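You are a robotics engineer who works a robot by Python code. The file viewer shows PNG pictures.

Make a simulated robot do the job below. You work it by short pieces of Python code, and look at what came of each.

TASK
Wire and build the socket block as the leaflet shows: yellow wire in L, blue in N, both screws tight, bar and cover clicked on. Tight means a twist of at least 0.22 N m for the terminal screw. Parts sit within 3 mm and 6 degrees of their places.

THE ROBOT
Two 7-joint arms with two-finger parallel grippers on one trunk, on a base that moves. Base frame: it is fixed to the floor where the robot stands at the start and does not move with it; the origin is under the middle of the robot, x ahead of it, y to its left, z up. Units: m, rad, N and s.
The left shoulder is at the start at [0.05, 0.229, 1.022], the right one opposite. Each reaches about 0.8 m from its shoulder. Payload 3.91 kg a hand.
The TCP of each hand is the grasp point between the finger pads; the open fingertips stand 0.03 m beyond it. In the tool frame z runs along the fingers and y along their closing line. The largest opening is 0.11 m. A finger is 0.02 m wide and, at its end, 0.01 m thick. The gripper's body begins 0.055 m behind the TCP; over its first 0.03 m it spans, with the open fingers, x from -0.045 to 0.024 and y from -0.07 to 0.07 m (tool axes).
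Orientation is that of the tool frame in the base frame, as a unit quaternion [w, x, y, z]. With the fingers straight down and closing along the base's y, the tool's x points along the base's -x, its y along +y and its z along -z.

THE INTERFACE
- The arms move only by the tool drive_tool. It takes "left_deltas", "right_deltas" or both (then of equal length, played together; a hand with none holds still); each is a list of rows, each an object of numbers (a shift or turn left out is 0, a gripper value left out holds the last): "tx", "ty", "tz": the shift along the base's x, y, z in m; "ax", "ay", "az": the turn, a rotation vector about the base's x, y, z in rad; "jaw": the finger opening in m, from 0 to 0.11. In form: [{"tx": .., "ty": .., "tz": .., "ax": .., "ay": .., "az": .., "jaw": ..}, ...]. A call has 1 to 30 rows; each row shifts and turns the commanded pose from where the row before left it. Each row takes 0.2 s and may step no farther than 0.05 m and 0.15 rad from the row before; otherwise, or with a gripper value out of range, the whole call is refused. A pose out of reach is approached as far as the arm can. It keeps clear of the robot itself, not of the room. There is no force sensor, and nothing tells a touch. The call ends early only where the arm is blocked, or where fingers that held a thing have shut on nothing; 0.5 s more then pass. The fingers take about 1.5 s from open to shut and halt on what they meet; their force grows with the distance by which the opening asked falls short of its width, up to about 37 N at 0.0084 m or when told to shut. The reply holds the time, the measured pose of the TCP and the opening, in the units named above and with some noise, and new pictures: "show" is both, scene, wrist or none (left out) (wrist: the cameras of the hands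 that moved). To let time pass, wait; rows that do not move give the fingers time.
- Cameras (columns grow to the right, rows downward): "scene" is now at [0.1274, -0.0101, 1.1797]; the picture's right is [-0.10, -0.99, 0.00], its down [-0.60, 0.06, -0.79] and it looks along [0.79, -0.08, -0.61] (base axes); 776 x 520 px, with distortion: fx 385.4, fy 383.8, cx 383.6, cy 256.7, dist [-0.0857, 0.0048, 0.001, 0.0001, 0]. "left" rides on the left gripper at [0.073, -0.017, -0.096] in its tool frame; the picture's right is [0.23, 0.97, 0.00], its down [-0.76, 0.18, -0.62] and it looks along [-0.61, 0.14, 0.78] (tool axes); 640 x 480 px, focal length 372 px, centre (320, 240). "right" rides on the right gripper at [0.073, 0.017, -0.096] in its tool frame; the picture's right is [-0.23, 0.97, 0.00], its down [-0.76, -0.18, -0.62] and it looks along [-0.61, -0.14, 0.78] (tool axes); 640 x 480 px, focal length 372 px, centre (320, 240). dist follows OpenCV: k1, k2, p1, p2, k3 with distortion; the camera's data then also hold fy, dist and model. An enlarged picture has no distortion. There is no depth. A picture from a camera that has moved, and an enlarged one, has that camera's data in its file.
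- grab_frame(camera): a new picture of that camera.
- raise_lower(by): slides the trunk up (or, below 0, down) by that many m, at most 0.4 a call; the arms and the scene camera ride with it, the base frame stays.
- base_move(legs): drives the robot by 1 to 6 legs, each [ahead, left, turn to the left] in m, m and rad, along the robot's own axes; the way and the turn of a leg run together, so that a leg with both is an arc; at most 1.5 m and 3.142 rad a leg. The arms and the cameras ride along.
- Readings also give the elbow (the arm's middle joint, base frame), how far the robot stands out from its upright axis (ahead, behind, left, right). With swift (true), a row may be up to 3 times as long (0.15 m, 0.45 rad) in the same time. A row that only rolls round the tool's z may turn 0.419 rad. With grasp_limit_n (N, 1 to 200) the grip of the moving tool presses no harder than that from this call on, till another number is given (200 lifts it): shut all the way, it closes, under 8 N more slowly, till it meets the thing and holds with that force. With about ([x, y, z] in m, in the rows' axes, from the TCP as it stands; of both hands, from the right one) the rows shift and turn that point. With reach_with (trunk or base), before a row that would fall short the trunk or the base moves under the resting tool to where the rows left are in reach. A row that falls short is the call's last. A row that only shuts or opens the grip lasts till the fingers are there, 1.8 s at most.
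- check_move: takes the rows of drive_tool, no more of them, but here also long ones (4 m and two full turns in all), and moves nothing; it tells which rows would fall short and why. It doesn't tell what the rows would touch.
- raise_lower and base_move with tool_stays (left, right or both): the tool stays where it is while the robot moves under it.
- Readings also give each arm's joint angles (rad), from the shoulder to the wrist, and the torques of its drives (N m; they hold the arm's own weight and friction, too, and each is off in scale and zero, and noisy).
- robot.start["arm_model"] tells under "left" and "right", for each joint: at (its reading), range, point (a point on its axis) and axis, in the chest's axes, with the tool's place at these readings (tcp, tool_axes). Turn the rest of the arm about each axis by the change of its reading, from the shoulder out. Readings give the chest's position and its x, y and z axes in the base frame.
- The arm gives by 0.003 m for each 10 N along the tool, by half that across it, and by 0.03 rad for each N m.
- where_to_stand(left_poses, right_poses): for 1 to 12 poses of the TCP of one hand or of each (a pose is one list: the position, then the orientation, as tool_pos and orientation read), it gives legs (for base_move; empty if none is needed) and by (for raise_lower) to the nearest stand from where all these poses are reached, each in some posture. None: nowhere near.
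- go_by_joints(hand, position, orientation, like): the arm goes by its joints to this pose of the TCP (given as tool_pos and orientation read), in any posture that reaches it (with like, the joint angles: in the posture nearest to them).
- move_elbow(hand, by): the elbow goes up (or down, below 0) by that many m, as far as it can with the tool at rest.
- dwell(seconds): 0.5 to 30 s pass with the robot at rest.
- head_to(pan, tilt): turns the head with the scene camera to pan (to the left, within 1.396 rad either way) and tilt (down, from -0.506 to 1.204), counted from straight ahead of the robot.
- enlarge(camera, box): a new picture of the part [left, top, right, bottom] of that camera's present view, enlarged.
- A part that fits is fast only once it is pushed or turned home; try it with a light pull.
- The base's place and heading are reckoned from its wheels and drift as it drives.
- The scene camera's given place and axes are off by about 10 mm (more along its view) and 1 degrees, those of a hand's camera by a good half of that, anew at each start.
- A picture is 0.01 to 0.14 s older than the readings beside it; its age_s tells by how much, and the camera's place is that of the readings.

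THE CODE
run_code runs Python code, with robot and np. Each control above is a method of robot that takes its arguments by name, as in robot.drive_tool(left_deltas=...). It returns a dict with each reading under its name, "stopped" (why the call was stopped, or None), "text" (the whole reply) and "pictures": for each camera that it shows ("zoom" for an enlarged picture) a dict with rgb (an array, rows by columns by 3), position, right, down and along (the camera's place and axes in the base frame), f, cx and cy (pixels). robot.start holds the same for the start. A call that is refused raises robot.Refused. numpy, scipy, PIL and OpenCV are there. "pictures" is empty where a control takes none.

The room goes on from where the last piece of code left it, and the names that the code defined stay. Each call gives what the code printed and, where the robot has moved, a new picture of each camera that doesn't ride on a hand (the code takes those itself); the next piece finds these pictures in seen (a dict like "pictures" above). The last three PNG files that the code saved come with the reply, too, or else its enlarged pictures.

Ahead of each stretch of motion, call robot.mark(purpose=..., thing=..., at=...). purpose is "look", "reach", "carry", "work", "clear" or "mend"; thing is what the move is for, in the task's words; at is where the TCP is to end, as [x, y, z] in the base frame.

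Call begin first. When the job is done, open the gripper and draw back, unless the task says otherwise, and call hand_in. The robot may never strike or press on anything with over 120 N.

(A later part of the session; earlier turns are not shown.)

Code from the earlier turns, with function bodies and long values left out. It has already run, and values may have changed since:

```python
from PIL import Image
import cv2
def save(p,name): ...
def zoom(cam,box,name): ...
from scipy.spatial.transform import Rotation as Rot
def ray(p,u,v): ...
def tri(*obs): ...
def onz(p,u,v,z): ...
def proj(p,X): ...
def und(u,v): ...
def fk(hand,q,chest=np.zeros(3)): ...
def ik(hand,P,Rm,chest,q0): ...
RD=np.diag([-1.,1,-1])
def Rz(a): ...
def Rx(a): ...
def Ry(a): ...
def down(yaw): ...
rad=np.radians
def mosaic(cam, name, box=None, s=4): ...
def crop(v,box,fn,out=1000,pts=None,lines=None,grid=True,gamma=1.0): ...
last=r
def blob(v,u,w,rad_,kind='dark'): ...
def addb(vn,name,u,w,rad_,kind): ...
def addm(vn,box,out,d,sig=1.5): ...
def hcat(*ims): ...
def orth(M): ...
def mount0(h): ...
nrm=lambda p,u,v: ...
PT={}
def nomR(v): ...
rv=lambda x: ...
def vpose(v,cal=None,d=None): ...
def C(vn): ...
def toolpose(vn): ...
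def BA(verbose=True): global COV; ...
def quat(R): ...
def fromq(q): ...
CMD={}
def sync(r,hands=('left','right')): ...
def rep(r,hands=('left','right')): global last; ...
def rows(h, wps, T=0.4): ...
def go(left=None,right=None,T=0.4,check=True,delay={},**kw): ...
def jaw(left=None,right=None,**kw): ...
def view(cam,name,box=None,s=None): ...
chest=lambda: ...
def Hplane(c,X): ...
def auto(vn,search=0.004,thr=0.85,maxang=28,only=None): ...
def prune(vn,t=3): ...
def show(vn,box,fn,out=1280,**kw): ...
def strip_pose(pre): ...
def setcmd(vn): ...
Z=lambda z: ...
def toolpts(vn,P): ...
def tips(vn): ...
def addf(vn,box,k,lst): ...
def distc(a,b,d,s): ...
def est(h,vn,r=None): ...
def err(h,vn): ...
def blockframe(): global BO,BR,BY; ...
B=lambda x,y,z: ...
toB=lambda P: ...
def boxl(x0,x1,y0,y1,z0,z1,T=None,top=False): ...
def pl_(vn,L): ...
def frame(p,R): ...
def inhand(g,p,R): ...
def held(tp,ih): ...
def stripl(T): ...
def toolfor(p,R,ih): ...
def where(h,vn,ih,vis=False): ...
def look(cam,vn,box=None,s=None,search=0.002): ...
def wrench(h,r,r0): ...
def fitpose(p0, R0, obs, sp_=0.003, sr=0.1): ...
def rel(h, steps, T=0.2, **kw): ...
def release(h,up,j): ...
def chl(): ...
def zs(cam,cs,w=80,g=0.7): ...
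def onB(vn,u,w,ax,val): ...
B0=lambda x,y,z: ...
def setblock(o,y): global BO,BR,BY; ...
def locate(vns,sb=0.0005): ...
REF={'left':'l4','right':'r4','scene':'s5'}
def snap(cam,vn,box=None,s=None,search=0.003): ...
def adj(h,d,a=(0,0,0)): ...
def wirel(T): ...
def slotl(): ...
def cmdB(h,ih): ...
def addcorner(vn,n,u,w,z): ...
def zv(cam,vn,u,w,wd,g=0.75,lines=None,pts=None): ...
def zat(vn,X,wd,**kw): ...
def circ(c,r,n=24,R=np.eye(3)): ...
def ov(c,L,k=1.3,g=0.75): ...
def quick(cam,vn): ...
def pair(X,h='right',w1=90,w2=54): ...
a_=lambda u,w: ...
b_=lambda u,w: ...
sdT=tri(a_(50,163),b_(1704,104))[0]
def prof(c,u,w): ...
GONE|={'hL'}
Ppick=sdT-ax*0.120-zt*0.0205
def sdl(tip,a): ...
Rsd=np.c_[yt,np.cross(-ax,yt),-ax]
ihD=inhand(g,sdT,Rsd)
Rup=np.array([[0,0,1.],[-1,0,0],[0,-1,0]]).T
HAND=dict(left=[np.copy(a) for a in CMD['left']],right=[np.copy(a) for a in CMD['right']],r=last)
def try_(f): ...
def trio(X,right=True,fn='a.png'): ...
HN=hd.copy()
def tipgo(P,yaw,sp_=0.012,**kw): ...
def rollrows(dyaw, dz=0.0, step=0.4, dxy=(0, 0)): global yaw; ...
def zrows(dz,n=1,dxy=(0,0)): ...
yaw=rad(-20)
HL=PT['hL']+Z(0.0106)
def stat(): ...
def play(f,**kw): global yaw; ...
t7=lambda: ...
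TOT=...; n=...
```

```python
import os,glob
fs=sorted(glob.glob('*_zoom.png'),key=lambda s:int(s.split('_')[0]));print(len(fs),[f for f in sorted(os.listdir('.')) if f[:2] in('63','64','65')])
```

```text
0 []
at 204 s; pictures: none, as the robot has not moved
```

View /workdir/runs/start0

```text
356M	/workdir/runs/start0
1.1M	/workdir/runs/start0/a.png
344K	/workdir/runs/start0/b.png
456K	/workdir/runs/start0/c.png
4.0K	/workdir/runs/start0/now.json
225M	/workdir/runs/start0/pics
4.0K	/workdir/runs/start0/pics/000_left.json
372K	/workdir/runs/start0/pics/000_left.png
4.0K	/workdir/runs/start0/pics/000_right.json
364K	/workdir/runs/start0/pics/000_right.png
4.0K	/workdir/runs/start0/pics/000_scene.json
472K	/workdir/runs/start0/pics/000_scene.png
4.0K	/workdir/runs/start0/pics/001_scene.json
472K	/workdir/runs/start0/pics/001_scene.png
4.0K	/workdir/runs/start0/pics/002_zoom.json
508K	/workdir/runs/start0/pics/002_zoom.png
4.0K	/workdir/runs/start0/pics/003_zoom.json
440K	/workdir/runs/start0/pics/003_zoom.png
4.0K	/workdir/runs/start0/pics/004_zoom.json
432K	/workdir/runs/start0/pics/004_zoom.png
4.0K	/workdir/runs/start0/pics/005_zoom.json
488K	/workdir/runs/start0/pics/005_zoom.png
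4.0K	/workdir/runs/start0/pics/006_zoom.json
472K	/workdir/runs/start0/pics/006_zoom.png
4.0K	/workdir/runs/start0/pics/007_zoom.json
488K	/workdir/runs/start0/pics/007_zoom.png
4.0K	/workdir/runs/start0/pics/008_zoom.json
432K	/workdir/runs/start0/pics/008_zoom.png
4.0K	/workdir/runs/start0/pics/009_zoom.json
432K	/workdir/runs/start0/pics/009_zoom.png
4.0K	/workdir/runs/start0/pics/010_zoom.json
424K	/workdir/runs/start0/pics/010_zoom.png
4.0K	/workdir/runs/start0/pics/011_left.json
376K	/workdir/runs/start0/pics/011_left.png
4.0K	/workdir/runs/start0/pics/012_right.json
356K	/workdir/runs/start0/pics/012_right.png
4.0K	/workdir/runs/start0/pics/013_zoom.json
356K	/workdir/runs/start0/pics/013_zoom.png
4.0K	/workdir/runs/start0/pics/014_zoom.json
348K	/workdir/runs/start0/pics/014_zoom.png
4.0K	/workdir/runs/start0/pics/015_zoom.json
348K	/workdir/runs/start0/pics/015_zoom.png
4.0K	/workdir/runs/start0/pics/016_zoom.json
444K	/workdir/runs/start0/pics/016_zoom.png
4.0K	/workdir/runs/start0/pics/017_zoom.json
432K	/workdir/runs/start0/pics/017_zoom.png
4.0K	/workdir/runs/start0/pics/018_zoom.json
308K	/workdir/runs/start0/pics/018_zoom.png
4.0K	/workdir/runs/start0/pics/019_zoom.json
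312K	/workdir/runs/start0/pics/019_zoom.png
4.0K	/workdir/runs/start0/pics/020_zoom.json
456K	/workdir/runs/start0/pics/020_zoom.png
4.0K	/workdir/runs/start0/pics/022_scene.json
472K	/workdir/runs/start0/pics/022_scene.png
4.0K	/workdir/runs/start0/pics/023_scene.json
488K	/workdir/runs/start0/pics/023_scene.png
4.0K	/workdir/runs/start0/pics/024_scene.json
504K	/workdir/runs/start0/pics/024_scene.png
4.0K	/workdir/runs/start0/pics/025_scene.json
504K	/workdir/runs/start0/pics/025_scene.png
4.0K	/workdir/runs/start0/pics/026_scene.json
504K	/workdir/runs/start0/pics/026_scene.png
4.0K	/workdir/runs/start0/pics/027_zoom.json
440K	/workdir/runs/start0/pics/027_zoom.png
4.0K	/workdir/runs/start0/pics/028_zoom.json
400K	/workdir/runs/start0/pics/028_zoom.png
4.0K	/workdir/runs/start0/pics/029_zoom.json
384K	/workdir/runs/start0/pics/029_zoom.png
4.0K	/workdir/runs/start0/pics/030_zoom.json
452K	/workdir/runs/start0/pics/030_zoom.png
4.0K	/workdir/runs/start0/pics/031_zoom.json
436K	/workdir/runs/start0/pics/031_zoom.png
4.0K	/workdir/runs/start0/pics/032_zoom.json
380K	/workdir/runs/start0/pics/032_zoom.png
4.0K	/workdir/runs/start0/pics/033_zoom.json
412K	/workdir/runs/start0/pics/033_zoom.png
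4.0K	/workdir/runs/start0/pics/034_zoom.json
404K	/workdir/runs/start0/pics/034_zoom.png
4.0K	/workdir/runs/start0/pics/035_zoom.json
388K	/workdir/runs/start0/pics/035_zoom.png
4.0K	/workdir/runs/start0/pics/036_zoom.json
416K	/workdir/runs/start0/pics/036_zoom.png
4.0K	/workdir/runs/start0/pics/037_zoom.json
436K	/workdir/runs/start0/pics/037_zoom.png
4.0K	/workdir/runs/start0/pics/038_zoom.json
408K	/workdir/runs/start0/pics/038_zoom.png
4.0K	/workdir/runs/start0/pics/039_zoom.json
444K	/workdir/runs/start0/pics/039_zoom.png
4.0K	/workdir/runs/start0/pics/040_zoom.json
380K	/workdir/runs/start0/pics/040_zoom.png
4.0K	/workdir/runs/start0/pics/041_zoom.json
380K	/workdir/runs/start0/pics/041_zoom.png
4.0K	/workdir/runs/start0/pics/042_left.json
420K	/workdir/runs/start0/pics/042_left.png
4.0K	/workdir/runs/start0/pics/043_zoom.json
368K	/workdir/runs/start0/pics/043_zoom.png
4.0K	/workdir/runs/start0/pics/044_zoom.json
340K	/workdir/runs/start0/pics/044_zoom.png
4.0K	/workdir/runs/start0/pics/045_zoom.json
320K	/workdir/runs/start0/pics/045_zoom.png
4.0K	/workdir/runs/start0/pics/046_zoom.json
352K	/workdir/runs/start0/pics/046_zoom.png
4.0K	/workdir/runs/start0/pics/047_zoom.json
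340K	/workdir/runs/start0/pics/047_zoom.png
4.0K	/workdir/runs/start0/pics/048_zoom.json
376K	/workdir/runs/start0/pics/048_zoom.png
4.0K	/workdir/runs/start0/pics/049_zoom.json
316K	/workdir/runs/start0/pics/049_zoom.png
4.0K	/workdir/runs/start0/pics/050_zoom.json
332K	/workdir/runs/start0/pics/050_zoom.png
4.0K	/workdir/runs/start0/pics/051_zoom.json
308K	/workdir/runs/start0/pics/051_zoom.png
4.0K	/workdir/runs/start0/pics/052_zoom.json
308K	/workdir/runs/start0/pics/052_zoom.png
4.0K	/workdir/runs/start0/pics/053_zoom.json
284K	/workdir/runs/start0/pics/053_zoom.png
4.0K	/workdir/runs/start0/pics/054_zoom.json
332K	/workdir/runs/start0/pics/054_zoom.png
4.0K	/workdir/runs/start0/pics/055_right.json
388K	/workdir/runs/start0/pics/055_right.png
4.0K	/workdir/runs/start0/pics/056_zoom.json
284K	/workdir/runs/start0/pics/056_zoom.png
4.0K	/workdir/runs/start0/pics/057_zoom.json
292K	/workdir/runs/start0/pics/057_zoom.png
4.0K	/workdir/runs/start0/pics/058_zoom.json
328K	/workdir/runs/start0/pics/058_zoom.png
4.0K	/workdir/runs/start0/pics/059_zoom.json
336K	/workdir/runs/start0/pics/059_zoom.png
4.0K	/workdir/runs/start0/pics/060_zoom.json
324K	/workdir/runs/start0/pics/060_zoom.png
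4.0K	/workdir/runs/start0/pics/061_zoom.json
332K	/workdir/runs/start0/pics/061_zoom.png
4.0K	/workdir/runs/start0/pics/062_zoom.json
308K	/workdir/runs/start0/pics/062_zoom.png
4.0K	/workdir/runs/start0/pics/063_zoom.json
348K	/workdir/runs/start0/pics/063_zoom.png
4.0K	/workdir/runs/start0/pics/064_zoom.json
376K	/workdir/runs/start0/pics/064_zoom.png
4.0K	/workdir/runs/start0/pics/065_zoom.json
312K	/workdir/runs/start0/pics/065_zoom.png
4.0K	/workdir/runs/start0/pics/066_zoom.json
368K	/workdir/runs/start0/pics/066_zoom.png
4.0K	/workdir/runs/start0/pics/067_zoom.json
324K	/workdir/runs/start0/pics/067_zoom.png
4.0K	/workdir/runs/start0/pics/068_zoom.json
492K	/workdir/runs/start0/pics/068_zoom.png
4.0K	/workdir/runs/start0/pics/070_left.json
416K	/workdir/runs/start0/pics/070_left.png
4.0K	/workdir/runs/start0/pics/071_right.json
392K	/workdir/runs/start0/pics/071_right.png
4.0K	/workdir/runs/start0/pics/072_scene.json
504K	/workdir/runs/start0/pics/072_scene.png
4.0K	/workdir/runs/start0/pics/074_left.json
416K	/workdir/runs/start0/pics/074_left.png
4.0K	/workdir/runs/start0/pics/075_right.json
392K	/workdir/runs/start0/pics/075_right.png
4.0K	/workdir/runs/start0/pics/076_scene.json
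504K	/workdir/runs/start0/pics/076_scene.png
4.0K	/workdir/runs/start0/pics/078_left.json
412K	/workdir/runs/start0/pics/078_left.png
4.0K	/workdir/runs/start0/pics/079_right.json
388K	/workdir/runs/start0/pics/079_right.png
4.0K	/workdir/runs/start0/pics/080_scene.json
504K	/workdir/runs/start0/pics/080_scene.png
4.0K	/workdir/runs/start0/pics/082_left.json
412K	/workdir/runs/start0/pics/082_left.png
4.0K	/workdir/runs/start0/pics/083_right.json
388K	/workdir/runs/start0/pics/083_right.png
4.0K	/workdir/runs/start0/pics/084_scene.json
504K	/workdir/runs/start0/pics/084_scene.png
4.0K	/workdir/runs/start0/pics/085_scene.json
504K	/workdir/runs/start0/pics/085_scene.png
4.0K	/workdir/runs/start0/pics/088_scene.json
500K	/workdir/runs/start0/pics/088_scene.png
4.0K	/workdir/runs/start0/pics/089_scene.json
500K	/workdir/runs/start0/pics/089_scene.png
4.0K	/workdir/runs/start0/pics/090_zoom.json
432K	/workdir/runs/start0/pics/090_zoom.png
4.0K	/workdir/runs/start0/pics/091_zoom.json
400K	/workdir/runs/start0/pics/091_zoom.png
< truncated lines 181-1005 >
496K	/workdir/runs/start0/pics/595_scene.png
4.0K	/workdir/runs/start0/pics/596_zoom.json
360K	/workdir/runs/start0/pics/596_zoom.png
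4.0K	/workdir/runs/start0/pics/597_zoom.json
424K	/workdir/runs/start0/pics/597_zoom.png
4.0K	/workdir/runs/start0/pics/599_left.json
460K	/workdir/runs/start0/pics/599_left.png
4.0K	/workdir/runs/start0/pics/600_scene.json
492K	/workdir/runs/start0/pics/600_scene.png
4.0K	/workdir/runs/start0/pics/601_zoom.json
360K	/workdir/runs/start0/pics/601_zoom.png
4.0K	/workdir/runs/start0/pics/602_zoom.json
424K	/workdir/runs/start0/pics/602_zoom.png
4.0K	/workdir/runs/start0/pics/603_scene.json
492K	/workdir/runs/start0/pics/603_scene.png
4.0K	/workdir/runs/start0/pics/607_left.json
452K	/workdir/runs/start0/pics/607_left.png
4.0K	/workdir/runs/start0/pics/608_scene.json
492K	/workdir/runs/start0/pics/608_scene.png
4.0K	/workdir/runs/start0/pics/609_zoom.json
360K	/workdir/runs/start0/pics/609_zoom.png
4.0K	/workdir/runs/start0/pics/610_zoom.json
424K	/workdir/runs/start0/pics/610_zoom.png
4.0K	/workdir/runs/start0/pics/611_scene.json
492K	/workdir/runs/start0/pics/611_scene.png
4.0K	/workdir/runs/start0/pics/613_left.json
452K	/workdir/runs/start0/pics/613_left.png
4.0K	/workdir/runs/start0/pics/614_scene.json
492K	/workdir/runs/start0/pics/614_scene.png
4.0K	/workdir/runs/start0/pics/615_zoom.json
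360K	/workdir/runs/start0/pics/615_zoom.png
4.0K	/workdir/runs/start0/pics/616_zoom.json
420K	/workdir/runs/start0/pics/616_zoom.png
4.0K	/workdir/runs/start0/pics/617_right.json
372K	/workdir/runs/start0/pics/617_right.png
4.0K	/workdir/runs/start0/pics/618_zoom.json
320K	/workdir/runs/start0/pics/618_zoom.png
4.0K	/workdir/runs/start0/pics/619_scene.json
492K	/workdir/runs/start0/pics/619_scene.png
4.0K	/workdir/runs/start0/pics/621_left.json
452K	/workdir/runs/start0/pics/621_left.png
4.0K	/workdir/runs/start0/pics/622_scene.json
492K	/workdir/runs/start0/pics/622_scene.png
4.0K	/workdir/runs/start0/pics/623_zoom.json
360K	/workdir/runs/start0/pics/623_zoom.png
4.0K	/workdir/runs/start0/pics/624_zoom.json
420K	/workdir/runs/start0/pics/624_zoom.png
4.0K	/workdir/runs/start0/pics/629_left.json
448K	/workdir/runs/start0/pics/629_left.png
4.0K	/workdir/runs/start0/pics/630_scene.json
492K	/workdir/runs/start0/pics/630_scene.png
4.0K	/workdir/runs/start0/pics/631_zoom.json
368K	/workdir/runs/start0/pics/631_zoom.png
4.0K	/workdir/runs/start0/pics/632_zoom.json
424K	/workdir/runs/start0/pics/632_zoom.png
4.0K	/workdir/runs/start0/pics/633_scene.json
492K	/workdir/runs/start0/pics/633_scene.png
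4.0K	/workdir/runs/start0/pics/635_left.json
452K	/workdir/runs/start0/pics/635_left.png
4.0K	/workdir/runs/start0/pics/636_scene.json
492K	/workdir/runs/start0/pics/636_scene.png
4.0K	/workdir/runs/start0/pics/637_zoom.json
352K	/workdir/runs/start0/pics/637_zoom.png
4.0K	/workdir/runs/start0/pics/638_zoom.json
420K	/workdir/runs/start0/pics/638_zoom.png
4.0K	/workdir/runs/start0/pics/639_scene.json
492K	/workdir/runs/start0/pics/639_scene.png
4.0K	/workdir/runs/start0/pics/641_left.json
456K	/workdir/runs/start0/pics/641_left.png
4.0K	/workdir/runs/start0/pics/642_scene.json
492K	/workdir/runs/start0/pics/642_scene.png
4.0K	/workdir/runs/start0/pics/643_zoom.json
356K	/workdir/runs/start0/pics/643_zoom.png
4.0K	/workdir/runs/start0/pics/644_zoom.json
420K	/workdir/runs/start0/pics/644_zoom.png
4.0K	/workdir/runs/start0/pics/645_right.json
396K	/workdir/runs/start0/pics/645_right.png
4.0K	/workdir/runs/start0/pics/646_zoom.json
368K	/workdir/runs/start0/pics/646_zoom.png
4.0K	/workdir/runs/start0/pics/647_scene.json
492K	/workdir/runs/start0/pics/647_scene.png
4.0K	/workdir/runs/start0/pics/649_left.json
460K	/workdir/runs/start0/pics/649_left.png
4.0K	/workdir/runs/start0/pics/650_scene.json
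492K	/workdir/runs/start0/pics/650_scene.png
4.0K	/workdir/runs/start0/pics/651_zoom.json
344K	/workdir/runs/start0/pics/651_zoom.png
4.0K	/workdir/runs/start0/pics/652_zoom.json
432K	/workdir/runs/start0/pics/652_zoom.png
4.0K	/workdir/runs/start0/pics/653_right.json
396K	/workdir/runs/start0/pics/653_right.png
4.0K	/workdir/runs/start0/pics/654_zoom.json
380K	/workdir/runs/start0/pics/654_zoom.png
4.0K	/workdir/runs/start0/pics/655_scene.json
492K	/workdir/runs/start0/pics/655_scene.png
4.0K	/workdir/runs/start0/pics/656_right.json
392K	/workdir/runs/start0/pics/656_right.png
4.0K	/workdir/runs/start0/pics/657_zoom.json
352K	/workdir/runs/start0/pics/657_zoom.png
4.0K	/workdir/runs/start0/pics/658_zoom.json
328K	/workdir/runs/start0/pics/658_zoom.png
4.0K	/workdir/runs/start0/pics/659_zoom.json
400K	/workdir/runs/start0/pics/659_zoom.png
4.0K	/workdir/runs/start0/pics/660_zoom.json
348K	/workdir/runs/start0/pics/660_zoom.png
4.0K	/workdir/runs/start0/pics/662_left.json
444K	/workdir/runs/start0/pics/662_left.png
4.0K	/workdir/runs/start0/pics/663_scene.json
492K	/workdir/runs/start0/pics/663_scene.png
4.0K	/workdir/runs/start0/pics/664_zoom.json
352K	/workdir/runs/start0/pics/664_zoom.png
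4.0K	/workdir/runs/start0/pics/665_zoom.json
432K	/workdir/runs/start0/pics/665_zoom.png
4.0K	/workdir/runs/start0/pics/666_right.json
396K	/workdir/runs/start0/pics/666_right.png
4.0K	/workdir/runs/start0/pics/667_zoom.json
380K	/workdir/runs/start0/pics/667_zoom.png
4.0K	/workdir/runs/start0/pics/668_scene.json
492K	/workdir/runs/start0/pics/668_scene.png
4.0K	/workdir/runs/start0/pics/670_left.json
448K	/workdir/runs/start0/pics/670_left.png
4.0K	/workdir/runs/start0/pics/671_scene.json
492K	/workdir/runs/start0/pics/671_scene.png
4.0K	/workdir/runs/start0/pics/672_zoom.json
360K	/workdir/runs/start0/pics/672_zoom.png
4.0K	/workdir/runs/start0/pics/673_zoom.json
440K	/workdir/runs/start0/pics/673_zoom.png
4.0K	/workdir/runs/start0/pics/676_left.json
452K	/workdir/runs/start0/pics/676_left.png
4.0K	/workdir/runs/start0/pics/677_scene.json
492K	/workdir/runs/start0/pics/677_scene.png
4.0K	/workdir/runs/start0/pics/678_zoom.json
352K	/workdir/runs/start0/pics/678_zoom.png
4.0K	/workdir/runs/start0/pics/679_zoom.json
440K	/workdir/runs/start0/pics/679_zoom.png
4.0K	/workdir/runs/start0/pics/680_scene.json
496K	/workdir/runs/start0/pics/680_scene.png
4.0K	/workdir/runs/start0/pics/684_left.json
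452K	/workdir/runs/start0/pics/684_left.png
4.0K	/workdir/runs/start0/pics/685_scene.json
492K	/workdir/runs/start0/pics/685_scene.png
4.0K	/workdir/runs/start0/pics/686_zoom.json
360K	/workdir/runs/start0/pics/686_zoom.png
4.0K	/workdir/runs/start0/pics/687_zoom.json
440K	/workdir/runs/start0/pics/687_zoom.png
4.0K	/workdir/runs/start0/pics/688_scene.json
492K	/workdir/runs/start0/pics/688_scene.png
4.0K	/workdir/runs/start0/pics/690_left.json
448K	/workdir/runs/start0/pics/690_left.png
4.0K	/workdir/runs/start0/pics/691_scene.json
492K	/workdir/runs/start0/pics/691_scene.png
4.0K	/workdir/runs/start0/pics/692_zoom.json
360K	/workdir/runs/start0/pics/692_zoom.png
4.0K	/workdir/runs/start0/pics/693_zoom.json
444K	/workdir/runs/start0/pics/693_zoom.png
4.0K	/workdir/runs/start0/pics/694_right.json
400K	/workdir/runs/start0/pics/694_right.png
4.0K	/workdir/runs/start0/pics/695_zoom.json
356K	/workdir/runs/start0/pics/695_zoom.png
4.0K	/workdir/runs/start0/pics/696_scene.json
492K	/workdir/runs/start0/pics/696_scene.png
4.0K	/workdir/runs/start0/pics/703_left.json
460K	/workdir/runs/start0/pics/703_left.png
4.0K	/workdir/runs/start0/pics/704_scene.json
492K	/workdir/runs/start0/pics/704_scene.png
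4.0K	/workdir/runs/start0/pics/705_zoom.json
372K	/workdir/runs/start0/pics/705_zoom.png
4.0K	/workdir/runs/start0/pics/706_zoom.json
432K	/workdir/runs/start0/pics/706_zoom.png
4.0K	/workdir/runs/start0/pics/707_right.json
396K	/workdir/runs/start0/pics/707_right.png
4.0K	/workdir/runs/start0/pics/708_zoom.json
368K	/workdir/runs/start0/pics/708_zoom.png
4.0K	/workdir/runs/start0/pics/709_zoom.json
344K	/workdir/runs/start0/pics/709_zoom.png
4.0K	/workdir/runs/start0/pics/710_scene.json
492K	/workdir/runs/start0/pics/710_scene.png
0	/workdir/runs/start0/printed.txt
4.0K	/workdir/runs/start0/x.jpg
```

```python
ld=lambda n:np.array(Image.open(f'pics/{n}_zoom.png').convert('RGB'))
def cr(n,x,y): return cv2.resize(np.clip(ld(n)[y:y+80,x:x+150].astype(float)*1.7,0,255).astype(np.uint8),None,fx=5,fy=5,interpolation=cv2.INTER_CUBIC)
save(np.concatenate([hcat(cr(637,265,297),cr(638,328,328)),hcat(cr(643,263,300),cr(644,327,328))]),'a.png')
```

```text
at 204 s; pictures: a.png
```

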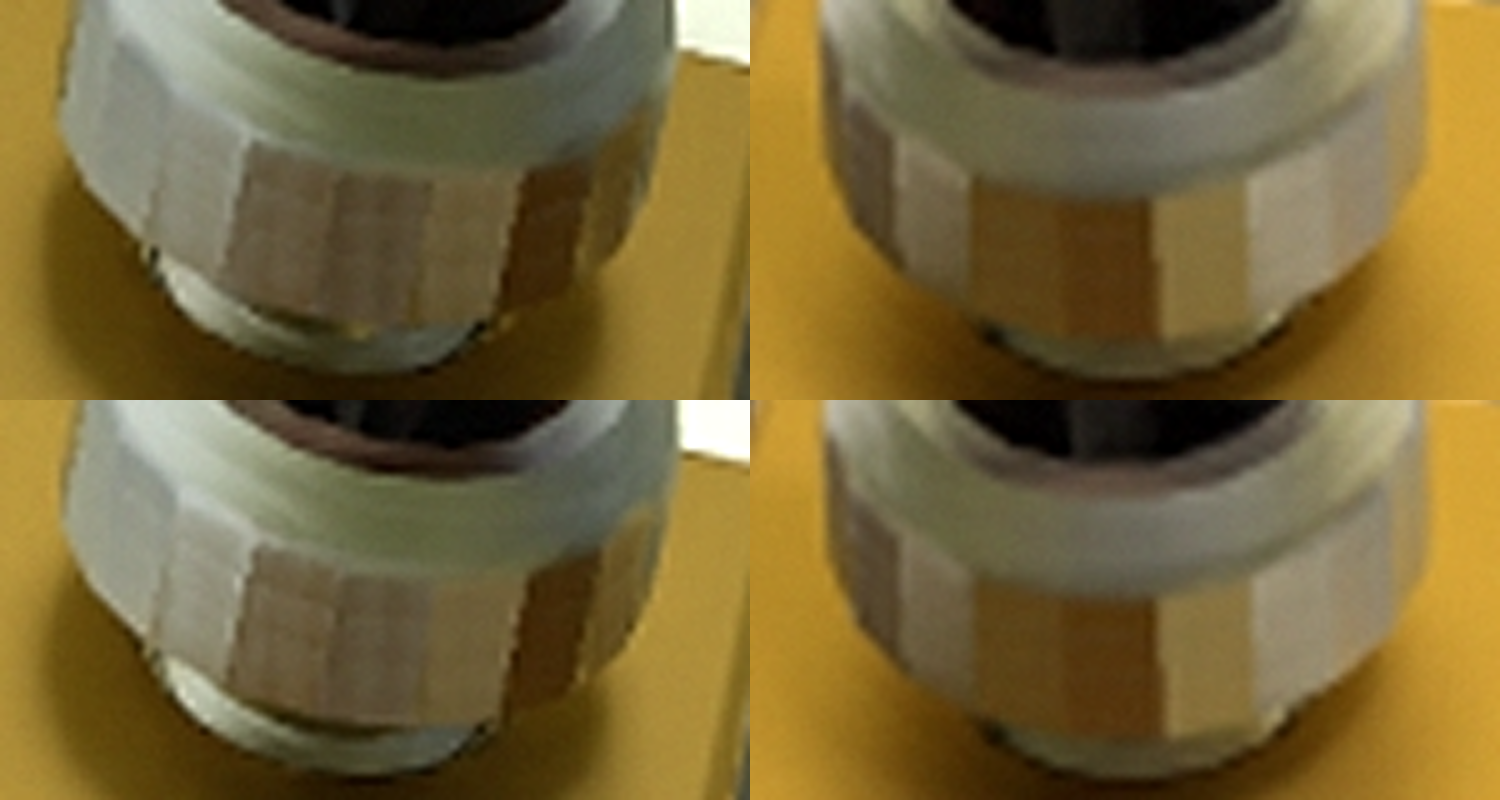

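```python
adj('right',(0,0,1.0))
Ph=HAND['right'][0]+Z(0.002)
robot.mark(purpose='carry',thing='screwdriver',at=Ph.tolist())
p0=CMD['right'][0]
Lh=HAND['left'][0]
go(right=[((p0+Ph)/2+Z(0.006),down(rad(-140)),None,0.1),(Ph,down(rad(-44)),None,0.1)],left=[(Lh+[0,0.065,0],Rup,0.055,0.09)],delay={'left':14})
yaw=rad(-44)
snap('right','r14',[160,0,480,240]);snap('scene','s14',[400,0,600,256]);locate(['r14','s14'],0.0005);REF.update(right='r14',scene='s14')
quick('left','ql')
ihB=(np.array([0.001,0.0001,0.1754]),RD.T)
pr_,Rr_=toolpose('r14');tp=pr_+Rr_@ihB[0];L=sdl(tp,(tp-pr_)/np.linalg.norm(tp-pr_))
za=zv('left','ql',330,160,420,0.7)
save(hcat(ov(za,L,1.5),crop('s14',[3100,200,3800,1480],None,900,lines=pl_('s14',L),gamma=0.7)),'a.png')
print(tp,pr_,inhand(est('left','l8'),tp,BR)[0],ihD[0])
```

```text
t 209.8 left [0.7328, 0.0141, 0.951] rot [ 89.6  -0.1 -89.7] gap 0.0546 q [1.862, 0.88, -1.895, 2.0, 0.415, 0.518, -1.906] tau [11.09, -0.85, 5.63, -0.44, 0.4, 0.24, 0.08] el [0.57 0.46 1.  ]
t 209.8 right [0.7343, -0.0709, 1.0084] rot [-43.9  -0.2  -0.1] gap 0.0333 q [2.194, 0.401, -1.581, 1.518, -1.004, 1.82, -1.187] tau [10.83, 0.59, 6.88, -3.69, -0.05, -0.08, 0.12] el [ 0.61 -0.33  1.11]
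r14 corr [ 0.3 -0.   0.2 -0.4 -1.1 -0.4] {'K1fl': 1.1, 'K1fr': 0.9, 'K2fl': 1.9, 'K2fr': 1.4, 'Rfr': 0.5, 'K1nr': 0.6, 'K2nl': 2.1, 'K2nr': 0.7}
s14 corr [-0.  -0.2  0.1  0.6  0.2  0.2] {'Bfr': 0.1, 'K1fl': 0.7, 'K1fr': 0.8, 'K2fl': 2.1, 'K2fr': 0.5, 'Rfl': 0.3, 'Rfr': 0.8, 'K1nl': 0.8, 'K1nr': 0.9, 'K2nl': 0.7, 'K2nr': 0.0, 'Rnl': 0.2, 'Rnr': 1.3, 'N1': 0.2, 'N2': 0.2, 'L1': 0.5, 'L2': 0.3}
block shift [0.02 0.04 0.  ] -1.97
[ 0.7343 -0.0704  0.8324] [ 0.7341 -0.0707  1.0078] [-0.1176  0.0005  0.0852] [-0.1207  0.      0.0188]
at 210 s; pictures: scene, a.png
```

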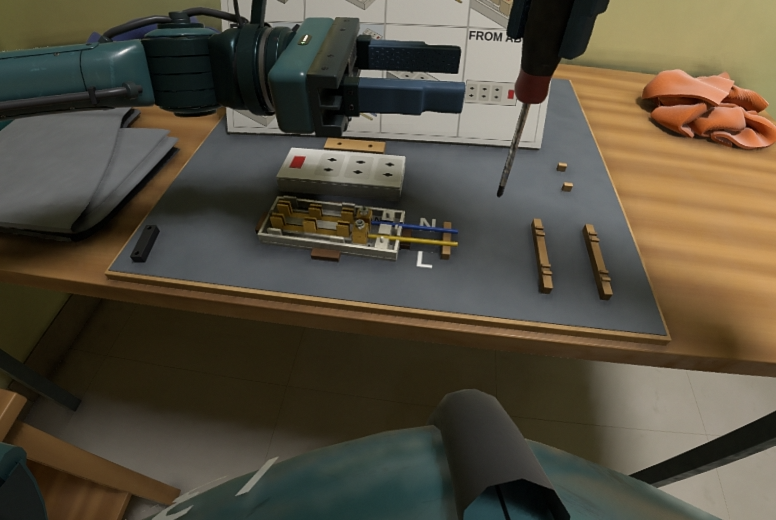

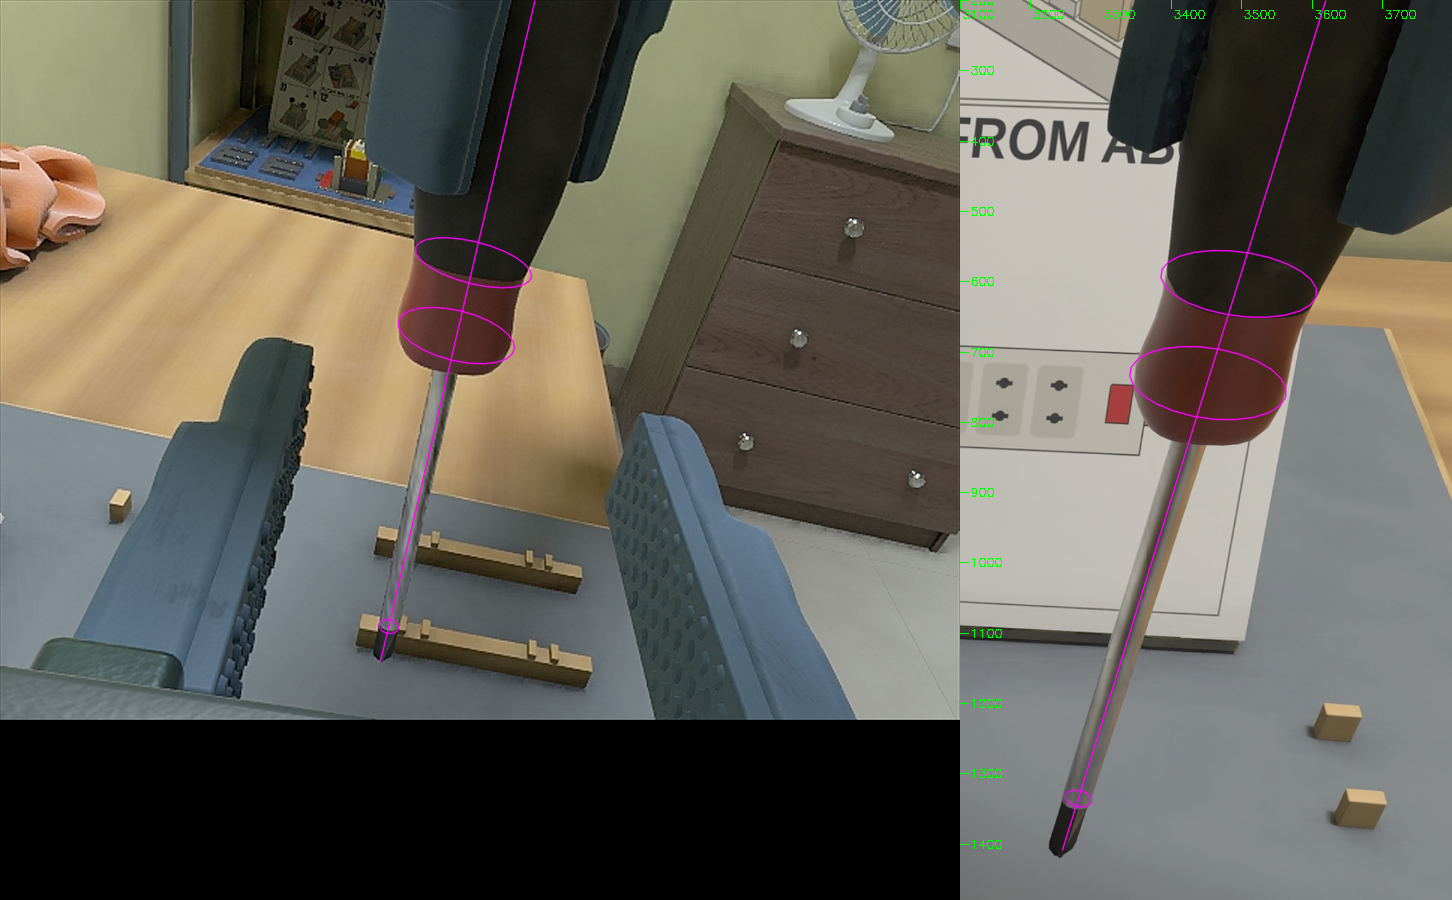

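```python
robot.mark(purpose='reach',thing='screwdriver',at=(CMD['left'][0]+[0,-0.0655,0.002]).tolist())
go(left=[(CMD['left'][0]+[-0.0007,-0.055,0.002],None,0.045,0.08),(CMD['left'][0]+[-0.0007,-0.0655,0.002],None,None,0.025)])
jaw(left=0)
assert 0.02<last['left_finger_gap']<0.03
pr_,Rr_=est('right','r14');tp=pr_+Rr_@ihB[0];up=(pr_-tp)/np.linalg.norm(pr_-tp)
g=est('left','l8');Rs=Rot.align_vectors([up],[(g[1]@ihD[1])[:,2]])[0].as_matrix()@g[1]@ihD[1];ihD2=inhand(g,tp,Rs);print(ihD2)
jaw(right=0.062)
robot.mark(purpose='carry',thing='screwdriver',at=Ppick.tolist())
pd,Rd=toolfor(sdT,Rsd,(np.array([ihD2[0][0],0,ihD2[0][2]]),ihD2[1]));print(pd,Ppick)
back=CMD['right'][1]@np.array([1.,0,0])
go(right=[(CMD['right'][0]+Z(0.07),None,None,0.12),([0.62,-0.21,1.05],down(rad(-20)),None,0.18)],
   left=[(pd+Z(0.05),Rd,None,0.12),(pd+Z(0.018),None,None,0.04)],delay={'left':6})
err('left','l4');quick('left','ql')
za=zv('left','ql',320,180,480,0.7);save(hcat(ov(za,[],1.3),zs('scene',[(530,165)],200)),'a.png')
```

```text
t 212.2 left [0.7328, -0.0514, 0.9513] rot [ 89.7   0.2 -89.8] gap 0.0464 q [1.787, 0.696, -1.794, 1.957, 0.485, 0.367, -1.963] tau [11.46, -0.09, 5.93, -0.53, 0.29, 0.36, 0.07] el [0.62 0.42 0.99]
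t 213.0 left [0.7329, -0.0514, 0.9513] rot [ 89.8   0.1 -89.9] gap 0.0257 q [1.785, 0.698, -1.794, 1.958, 0.485, 0.365, -1.963] tau [11.07, -0.2, 6.15, 0.64, 0.26, 0.65, 0.05] el [0.62 0.42 0.99]
(array([-0.119 ,  0.0021,  0.0206]), array([[ 0.0077,  0.0024,  1.    ],
       [ 1.    , -0.0009, -0.0077],
       [ 0.0008,  1.    , -0.0024]]))
t 213.8 right [0.7342, -0.0697, 1.0085] rot [-43.9  -0.1  -0.1] gap 0.0621 q [2.194, 0.4, -1.581, 1.511, -1.002, 1.822, -1.189] tau [11.38, 0.0, 6.53, -3.52, -0.06, -0.07, 0.09] el [ 0.61 -0.33  1.11]
[ 0.823  -0.1274  0.8239] [ 0.8239 -0.1285  0.8242]
t 220.9 left [0.8217, -0.1275, 0.8434] rot [86.1  0.1 -3.7] gap 0.0257 q [1.817, -0.239, -1.67, 0.831, -1.255, 1.562, -0.574] tau [14.65, 1.75, 4.0, -1.61, 0.03, -0.07, 0.07] el [0.66 0.14 1.01]
t 220.9 right [0.6218, -0.211, 1.0519] rot [-19.9  -0.2   0.1] gap 0.0621 q [2.477, 0.881, -1.607, 1.895, -0.773, 1.974, -1.618] tau [6.66, -3.55, 5.16, -4.49, -0.06, -0.03, 0.07] el [ 0.5  -0.46  1.11]
left est [ 0.8202 -0.1285  0.8436] minus cmd [-2.9 -1.1  1.7] [-0.2  -0.16  0.04]
at 221 s; pictures: scene, a.png
```

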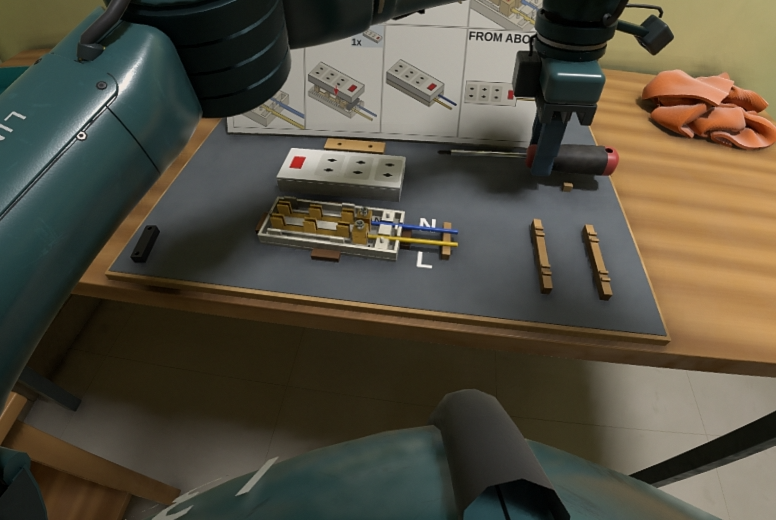

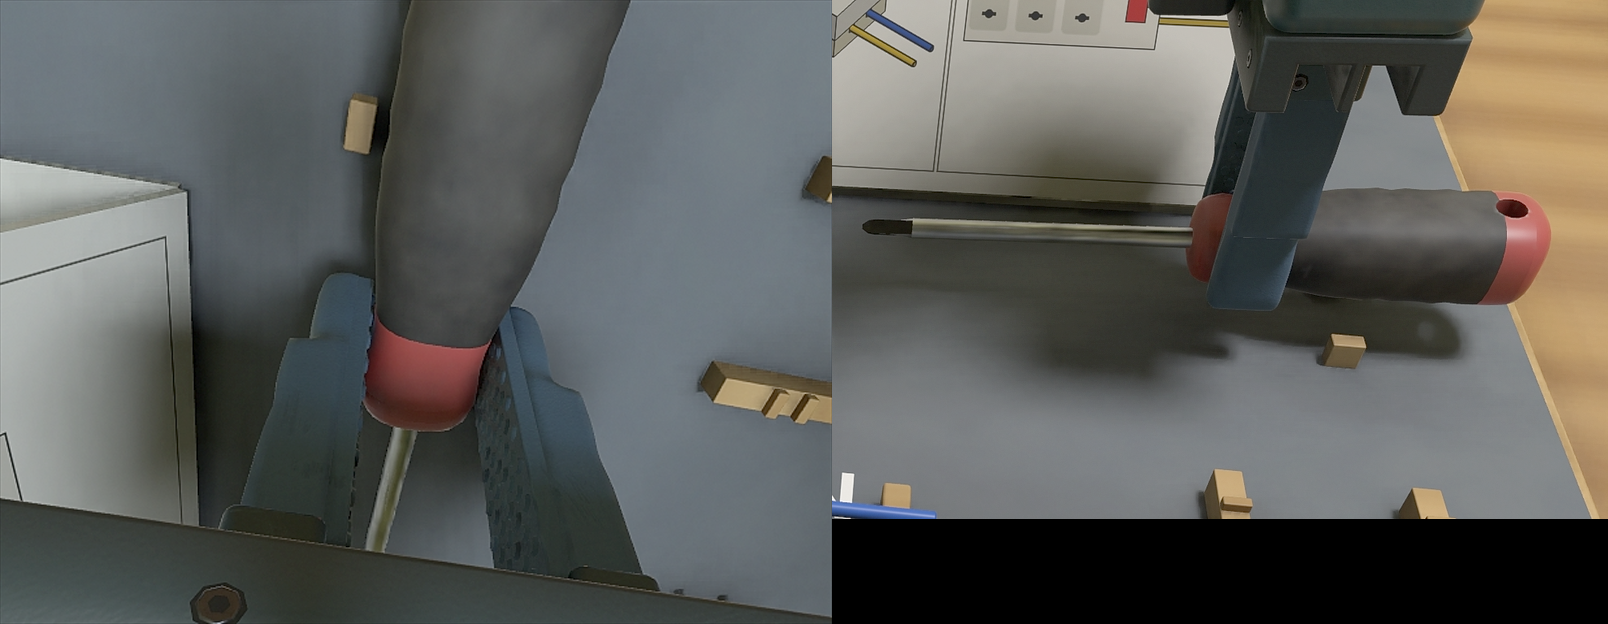

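```python
adj('left',(-1.9,-0.6,0.6));r0=last
go(left=[(pd+Z(0.01),None,None,0.03),(pd-Z(0.0003),None,None,0.02)],T=0.2);err('left','l4');print(wrench('left',last,r0))
robot.mark(purpose='clear',thing='screwdriver',at=(pd+Z(0.05)).tolist())
jaw(left=0.045)
bc=(PT['barHn']+PT['barHf'])/2;d=PT['barTfr']+PT['barTfl']-PT['barTnr']-PT['barTnl'];by=np.arctan2(d[1],d[0]);print(bc,np.degrees(by),np.linalg.norm(d)/2,np.linalg.norm(PT['barHn']-PT['barHf']),toB(bc))
gp=bc.copy();gp[2]=BO[2]+0.0335
robot.mark(purpose='reach',thing='bar',at=gp.tolist())
go(left=[(CMD['left'][0]+Z(0.06),None,None,0.1),(gp+Z(0.055),down(by+np.pi/2),0.06,0.2),(gp+Z(0.015),None,None,0.07),(gp,None,None,0.025)])
err('left','l4');quick('left','ql')
za=zv('left','ql',320,180,300,0.6,pts=[PT['barHn'],PT['barHf']]);save(hcat(za['im'],zs('scene',[(530,165)],200)),'a.png')
```

```text
t 222.4 left [0.8237, -0.1273, 0.825] rot [86.1  0.1 -3.9] gap 0.0257 q [1.785, -0.234, -1.688, 0.845, -1.271, 1.531, -0.571] tau [12.89, 1.89, 3.76, -0.9, -0.09, -0.16, 0.1] el [0.66 0.14 1.01]
left est [ 0.8219 -0.128   0.8245] minus cmd [-1.2 -0.6  0.9] [-0.2  -0.14  0.03]
[ 4.52 -4.09  4.    0.86  0.99 -0.1 ]
t 223.8 left [0.822, -0.1281, 0.8234] rot [86.2  0.2 -3.3] gap 0.0448 q [1.784, -0.241, -1.691, 0.836, -1.272, 1.534, -0.572] tau [14.1, 2.14, 3.67, -0.99, -0.04, -0.16, 0.13] el [0.66 0.14 1.  ]
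[0.6733 0.2864 0.8007] 6.686552494788012 0.043587043495372145 0.03499063938279884 [-52.59 188.39   9.72]
t 228.7 left [0.6746, 0.2863, 0.8236] rot [96.4 -0.1  0.1] gap 0.0588 q [1.974, 1.234, -1.763, 2.182, -1.358, 1.653, -0.517] tau [7.49, -2.43, 4.97, -1.07, -0.07, -0.08, 0.08] el [0.48 0.51 0.98]
left est [0.6755 0.2857 0.8226] minus cmd [ 2.2 -0.8 -1.8] [ 0.25 -0.12 -0.19]
at 229 s; pictures: scene, a.png
```

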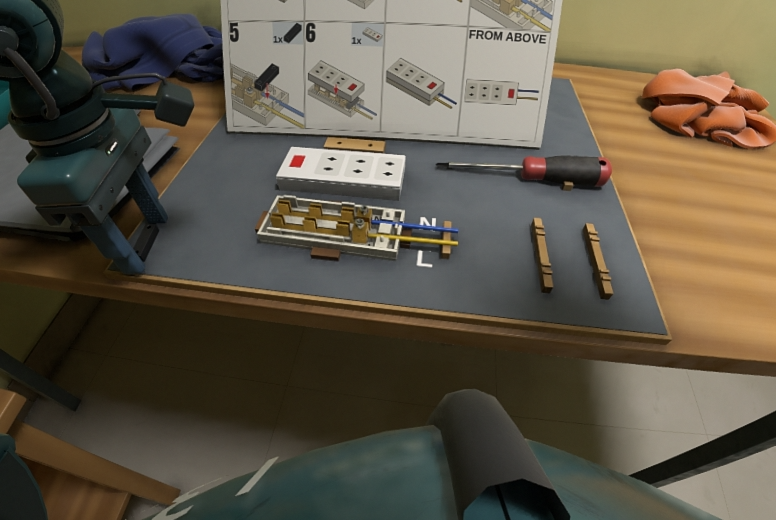

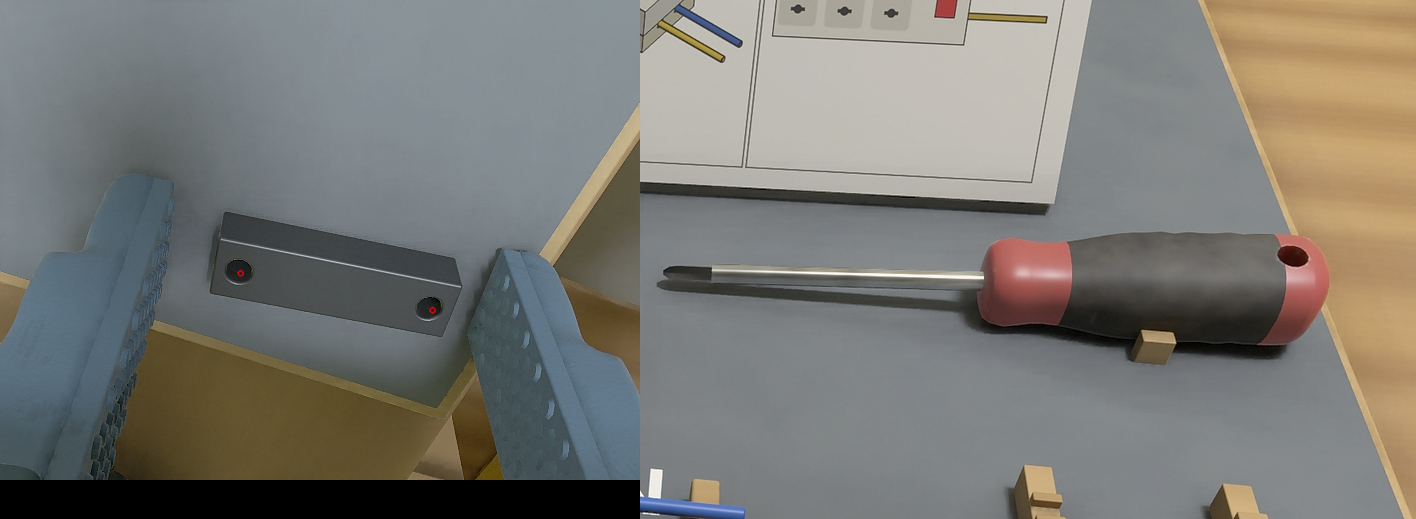

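```python
adj('left',(1.4,-0.5,-1.2))
release('left',0.001,0.0)
assert 0.04<last['left_finger_gap']<0.047
GONE|={n for n in PT if n[:3]=='bar'}
g=est('left','l4');ihA=inhand(g,bc-Z(0.0098),Rz(by));ihA[0][1]=0;ihA=(ihA[0],down(np.pi/2).T);print(ihA[0])
p,R=toolfor(B(0,-54,27),BR,ihA)
robot.mark(purpose='carry',thing='bar',at=(p-Z(0.013)).tolist())
go(left=[(CMD['left'][0]+Z(0.045),None,None,0.1),(p+Z(0.018),R,None,0.16),(p+Z(0.006),None,None,0.04),(p,None,None,0.015)])
snap('left','l9',[0,0,640,360]);snap('scene','s15',[330,170,570,342]);locate(['l9','s15'],0.0005)
sp=where('left','l9',ihA,True);cmdB('left',ihA)
def barl(T): return boxl(-22,22,-6,6,0,10,T)+circ(T(-17.5,0,10),2.5)+circ(T(17.5,0,10),2.5)
def pinl(): return sum([circ(B(x,-54.05,z),r) for x in(-17.5,17.55) for z,r in((14,1.9),(19.8,1.1))],[])+boxl(-29,29,-70,70,0,14,top=True)
L=barl(frame(*sp))+pinl()
show('l9',[700,240,1900,1140],'a.png',1500,lines=pl_('l9',L),gamma=0.7);show('s15',[2280,1350,2880,1850],'b.png',1200,lines=pl_('s15',L),gamma=0.7)
```

```text
t 229.9 left [0.674, 0.2854, 0.8254] rot [96.4 -0.1  0.1] gap 0.0433 q [1.976, 1.234, -1.759, 2.182, -1.354, 1.656, -0.517] tau [7.32, -3.01, 4.67, -0.97, -0.02, -0.04, 0.05] el [0.48 0.52 0.98]
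[-0.0012  0.      0.0335]
t 233.4 left [0.7042, 0.0408, 0.8515] rot [85.1 -0.1  0.1] gap 0.0433 q [1.943, 0.408, -1.663, 1.864, -1.229, 1.532, -0.229] tau [11.57, 0.72, 5.01, -1.84, -0.09, -0.05, 0.05] el [0.64 0.34 1.05]
l9 corr [ 0.7 -0.8  0.7 -0.6 -0.7  3.9] {'c1f': 0.3, 'c1n': 0.2, 'c2f': 0.0, 'c2n': 0.3, 'c3f': 0.4, 'c3n': 0.5, 'N': 1.3, 'Bfr': 1.0, 'Bnr': 1.1, 'Hnl': 2.1, 'Hnr': 2.0, 'Hfl': 0.9, 'Rnl': 2.4, 'N1': 0.6, 'N2': 1.1, 'N4': 0.4}
s15 corr [-0.1  0.   0.3 -0.  -0.2 -0.1] {'Bfr': 0.7, 'Bnr': 1.9, 'K1fl': 0.9, 'K1fr': 0.5, 'Rfl': 0.8, 'Rfr': 0.4, 'K1nl': 0.9, 'K1nr': 0.5, 'Rnl': 0.4, 'Rnr': 1.4, 'L': 0.3, 'N1': 0.4, 'N2': 0.4, 'L1': 0.6, 'L2': 0.5}
block shift [-0.08 -0.06  0.  ] -1.75
part in block frame [ -0.57 -53.38  27.39] [ 0.19 -0.13 -0.39]
cmd part [ -0.12 -53.89  27.  ] [ 0.    0.   -0.22]
at 233 s; pictures: scene, a.png, b.png
```

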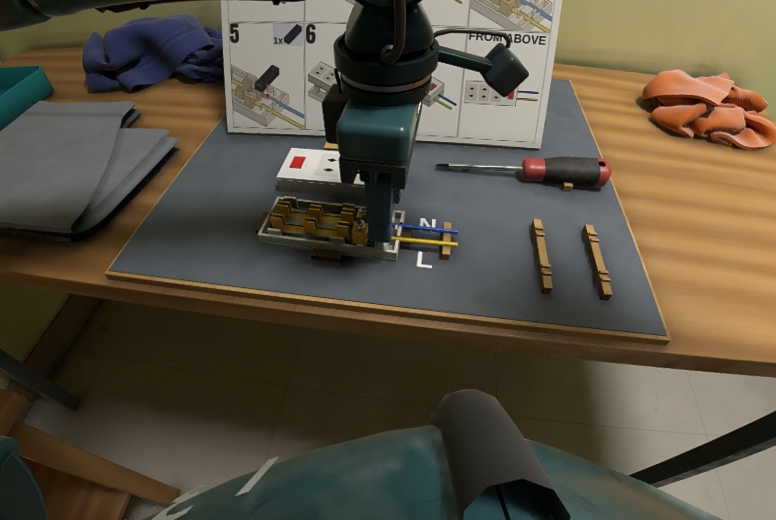

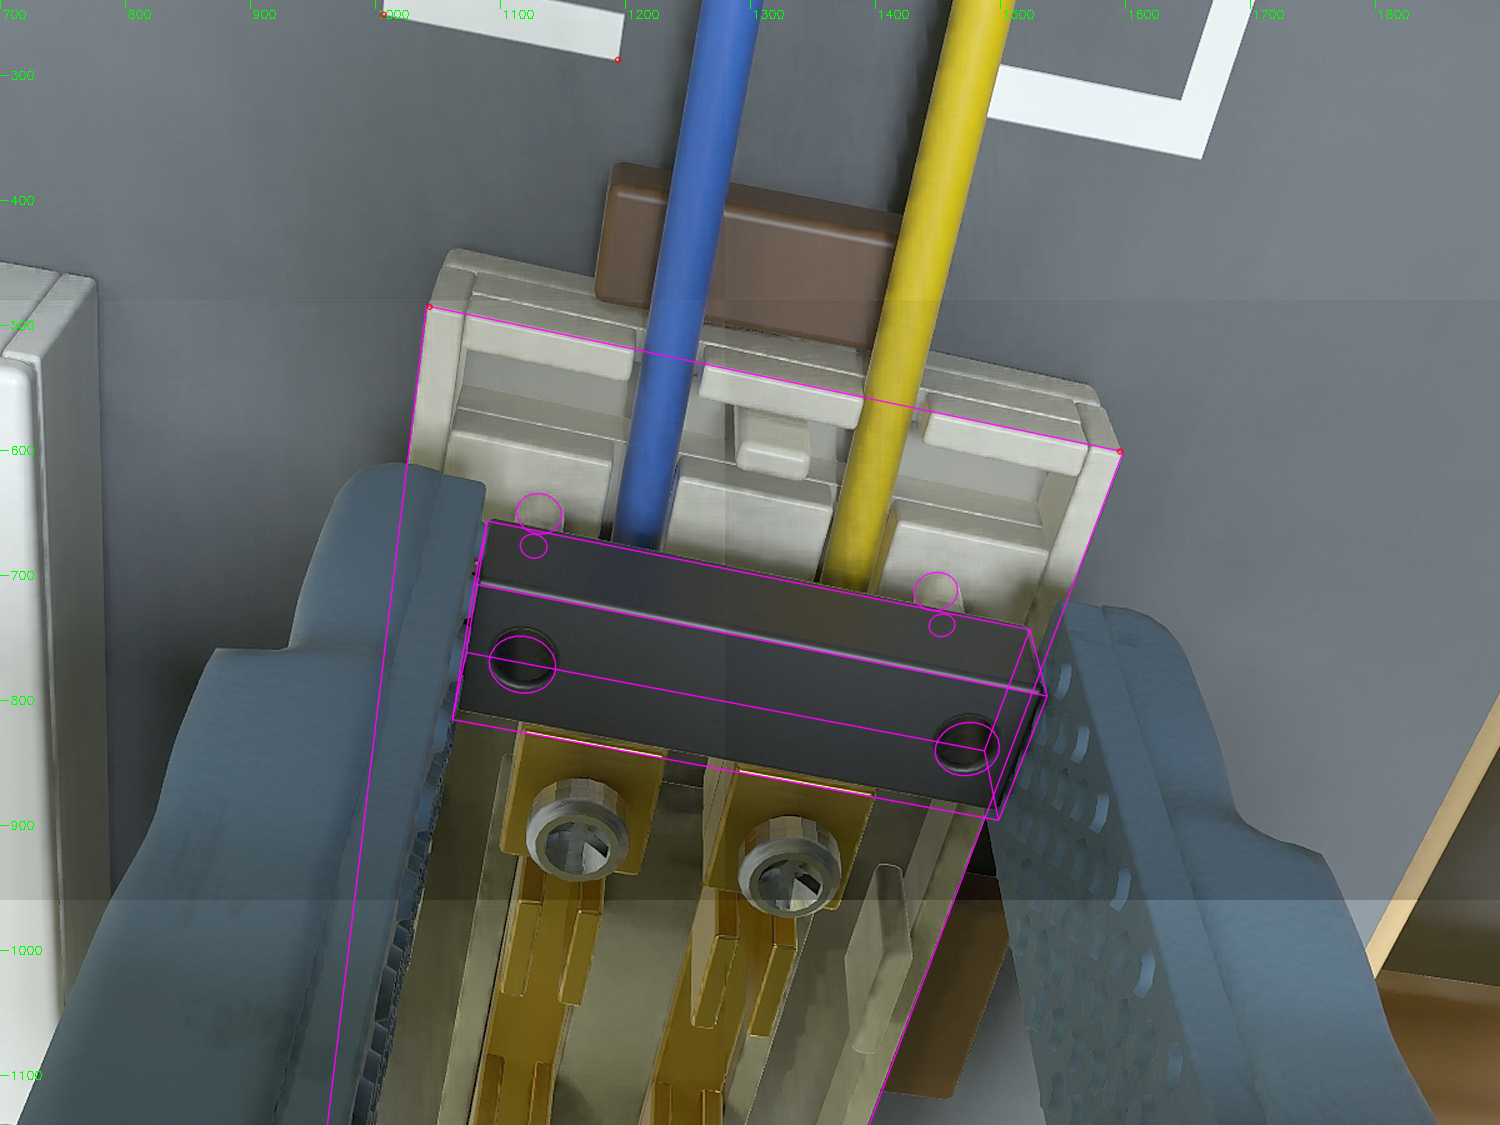

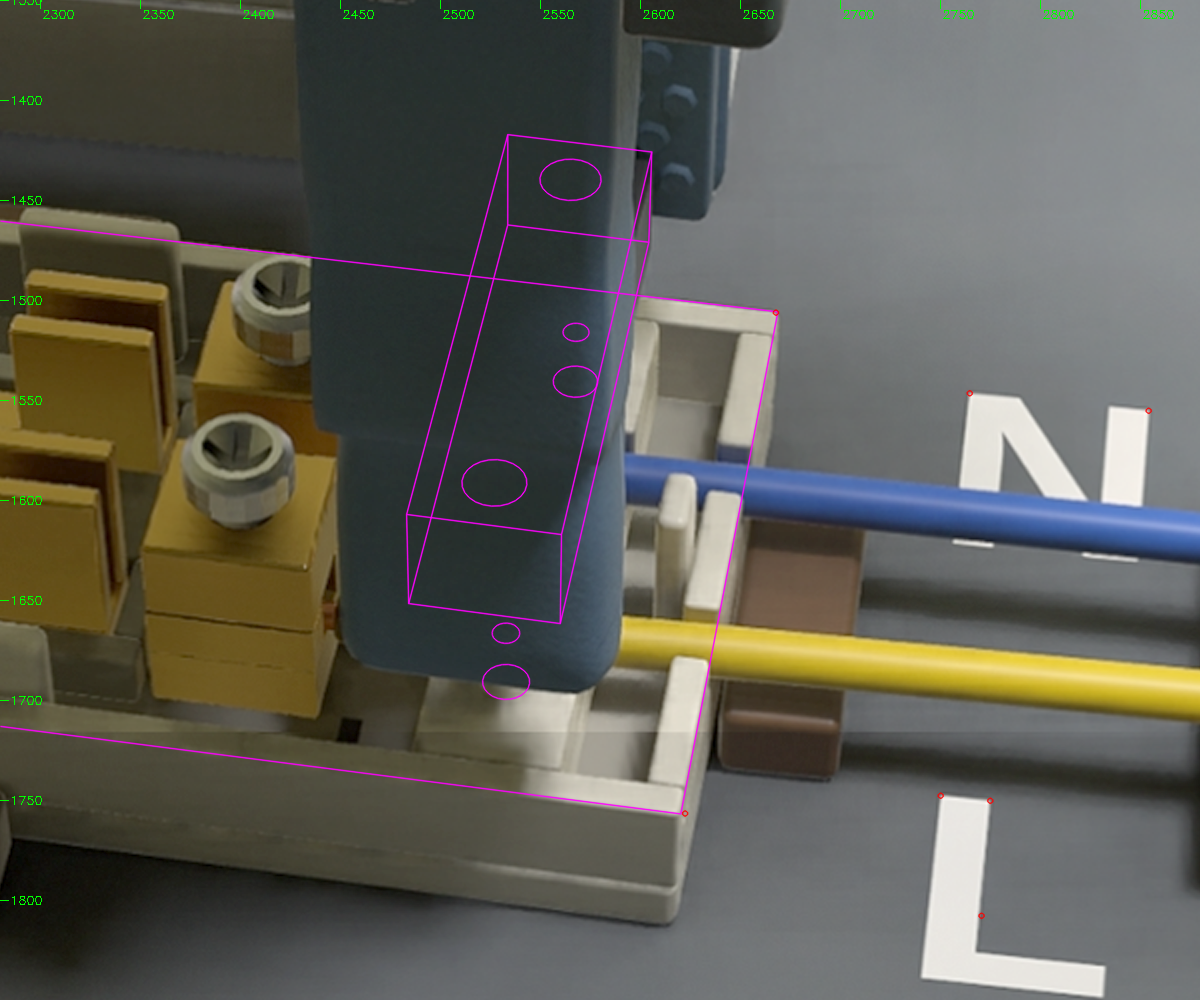

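```python
REF.update(left='l9',scene='s15');ihA[0][0]+=0.0002;r0=last
rel('left',[((0.3,-0.25,-4),(0,0,0.28),0.015),((0,0,-5.5),None,0.01)])
sp=where('left','l9',ihA);cmdB('left',ihA);print(wrench('left',last,r0))
save(hcat(zs('left',[(325,190)],190,0.6),zs('scene',[(385,228)],70)),'a.png')
```

```text
t 234.7 left [0.7046, 0.0399, 0.8425] rot [85.1 -0.1  0.1] gap 0.0433 q [1.929, 0.407, -1.674, 1.871, -1.248, 1.517, -0.22] tau [11.05, 0.94, 5.11, -1.78, -0.07, -0.19, 0.12] el [0.64 0.34 1.04]
part in block frame [  0.17 -54.    18.71] [ 0.18 -0.23 -0.16]
cmd part [  0.17 -54.34  17.5 ] [0.   0.   0.06]
[ 0.45 -0.61  0.8   0.26  0.09 -0.07]
at 235 s; pictures: scene, a.png
```

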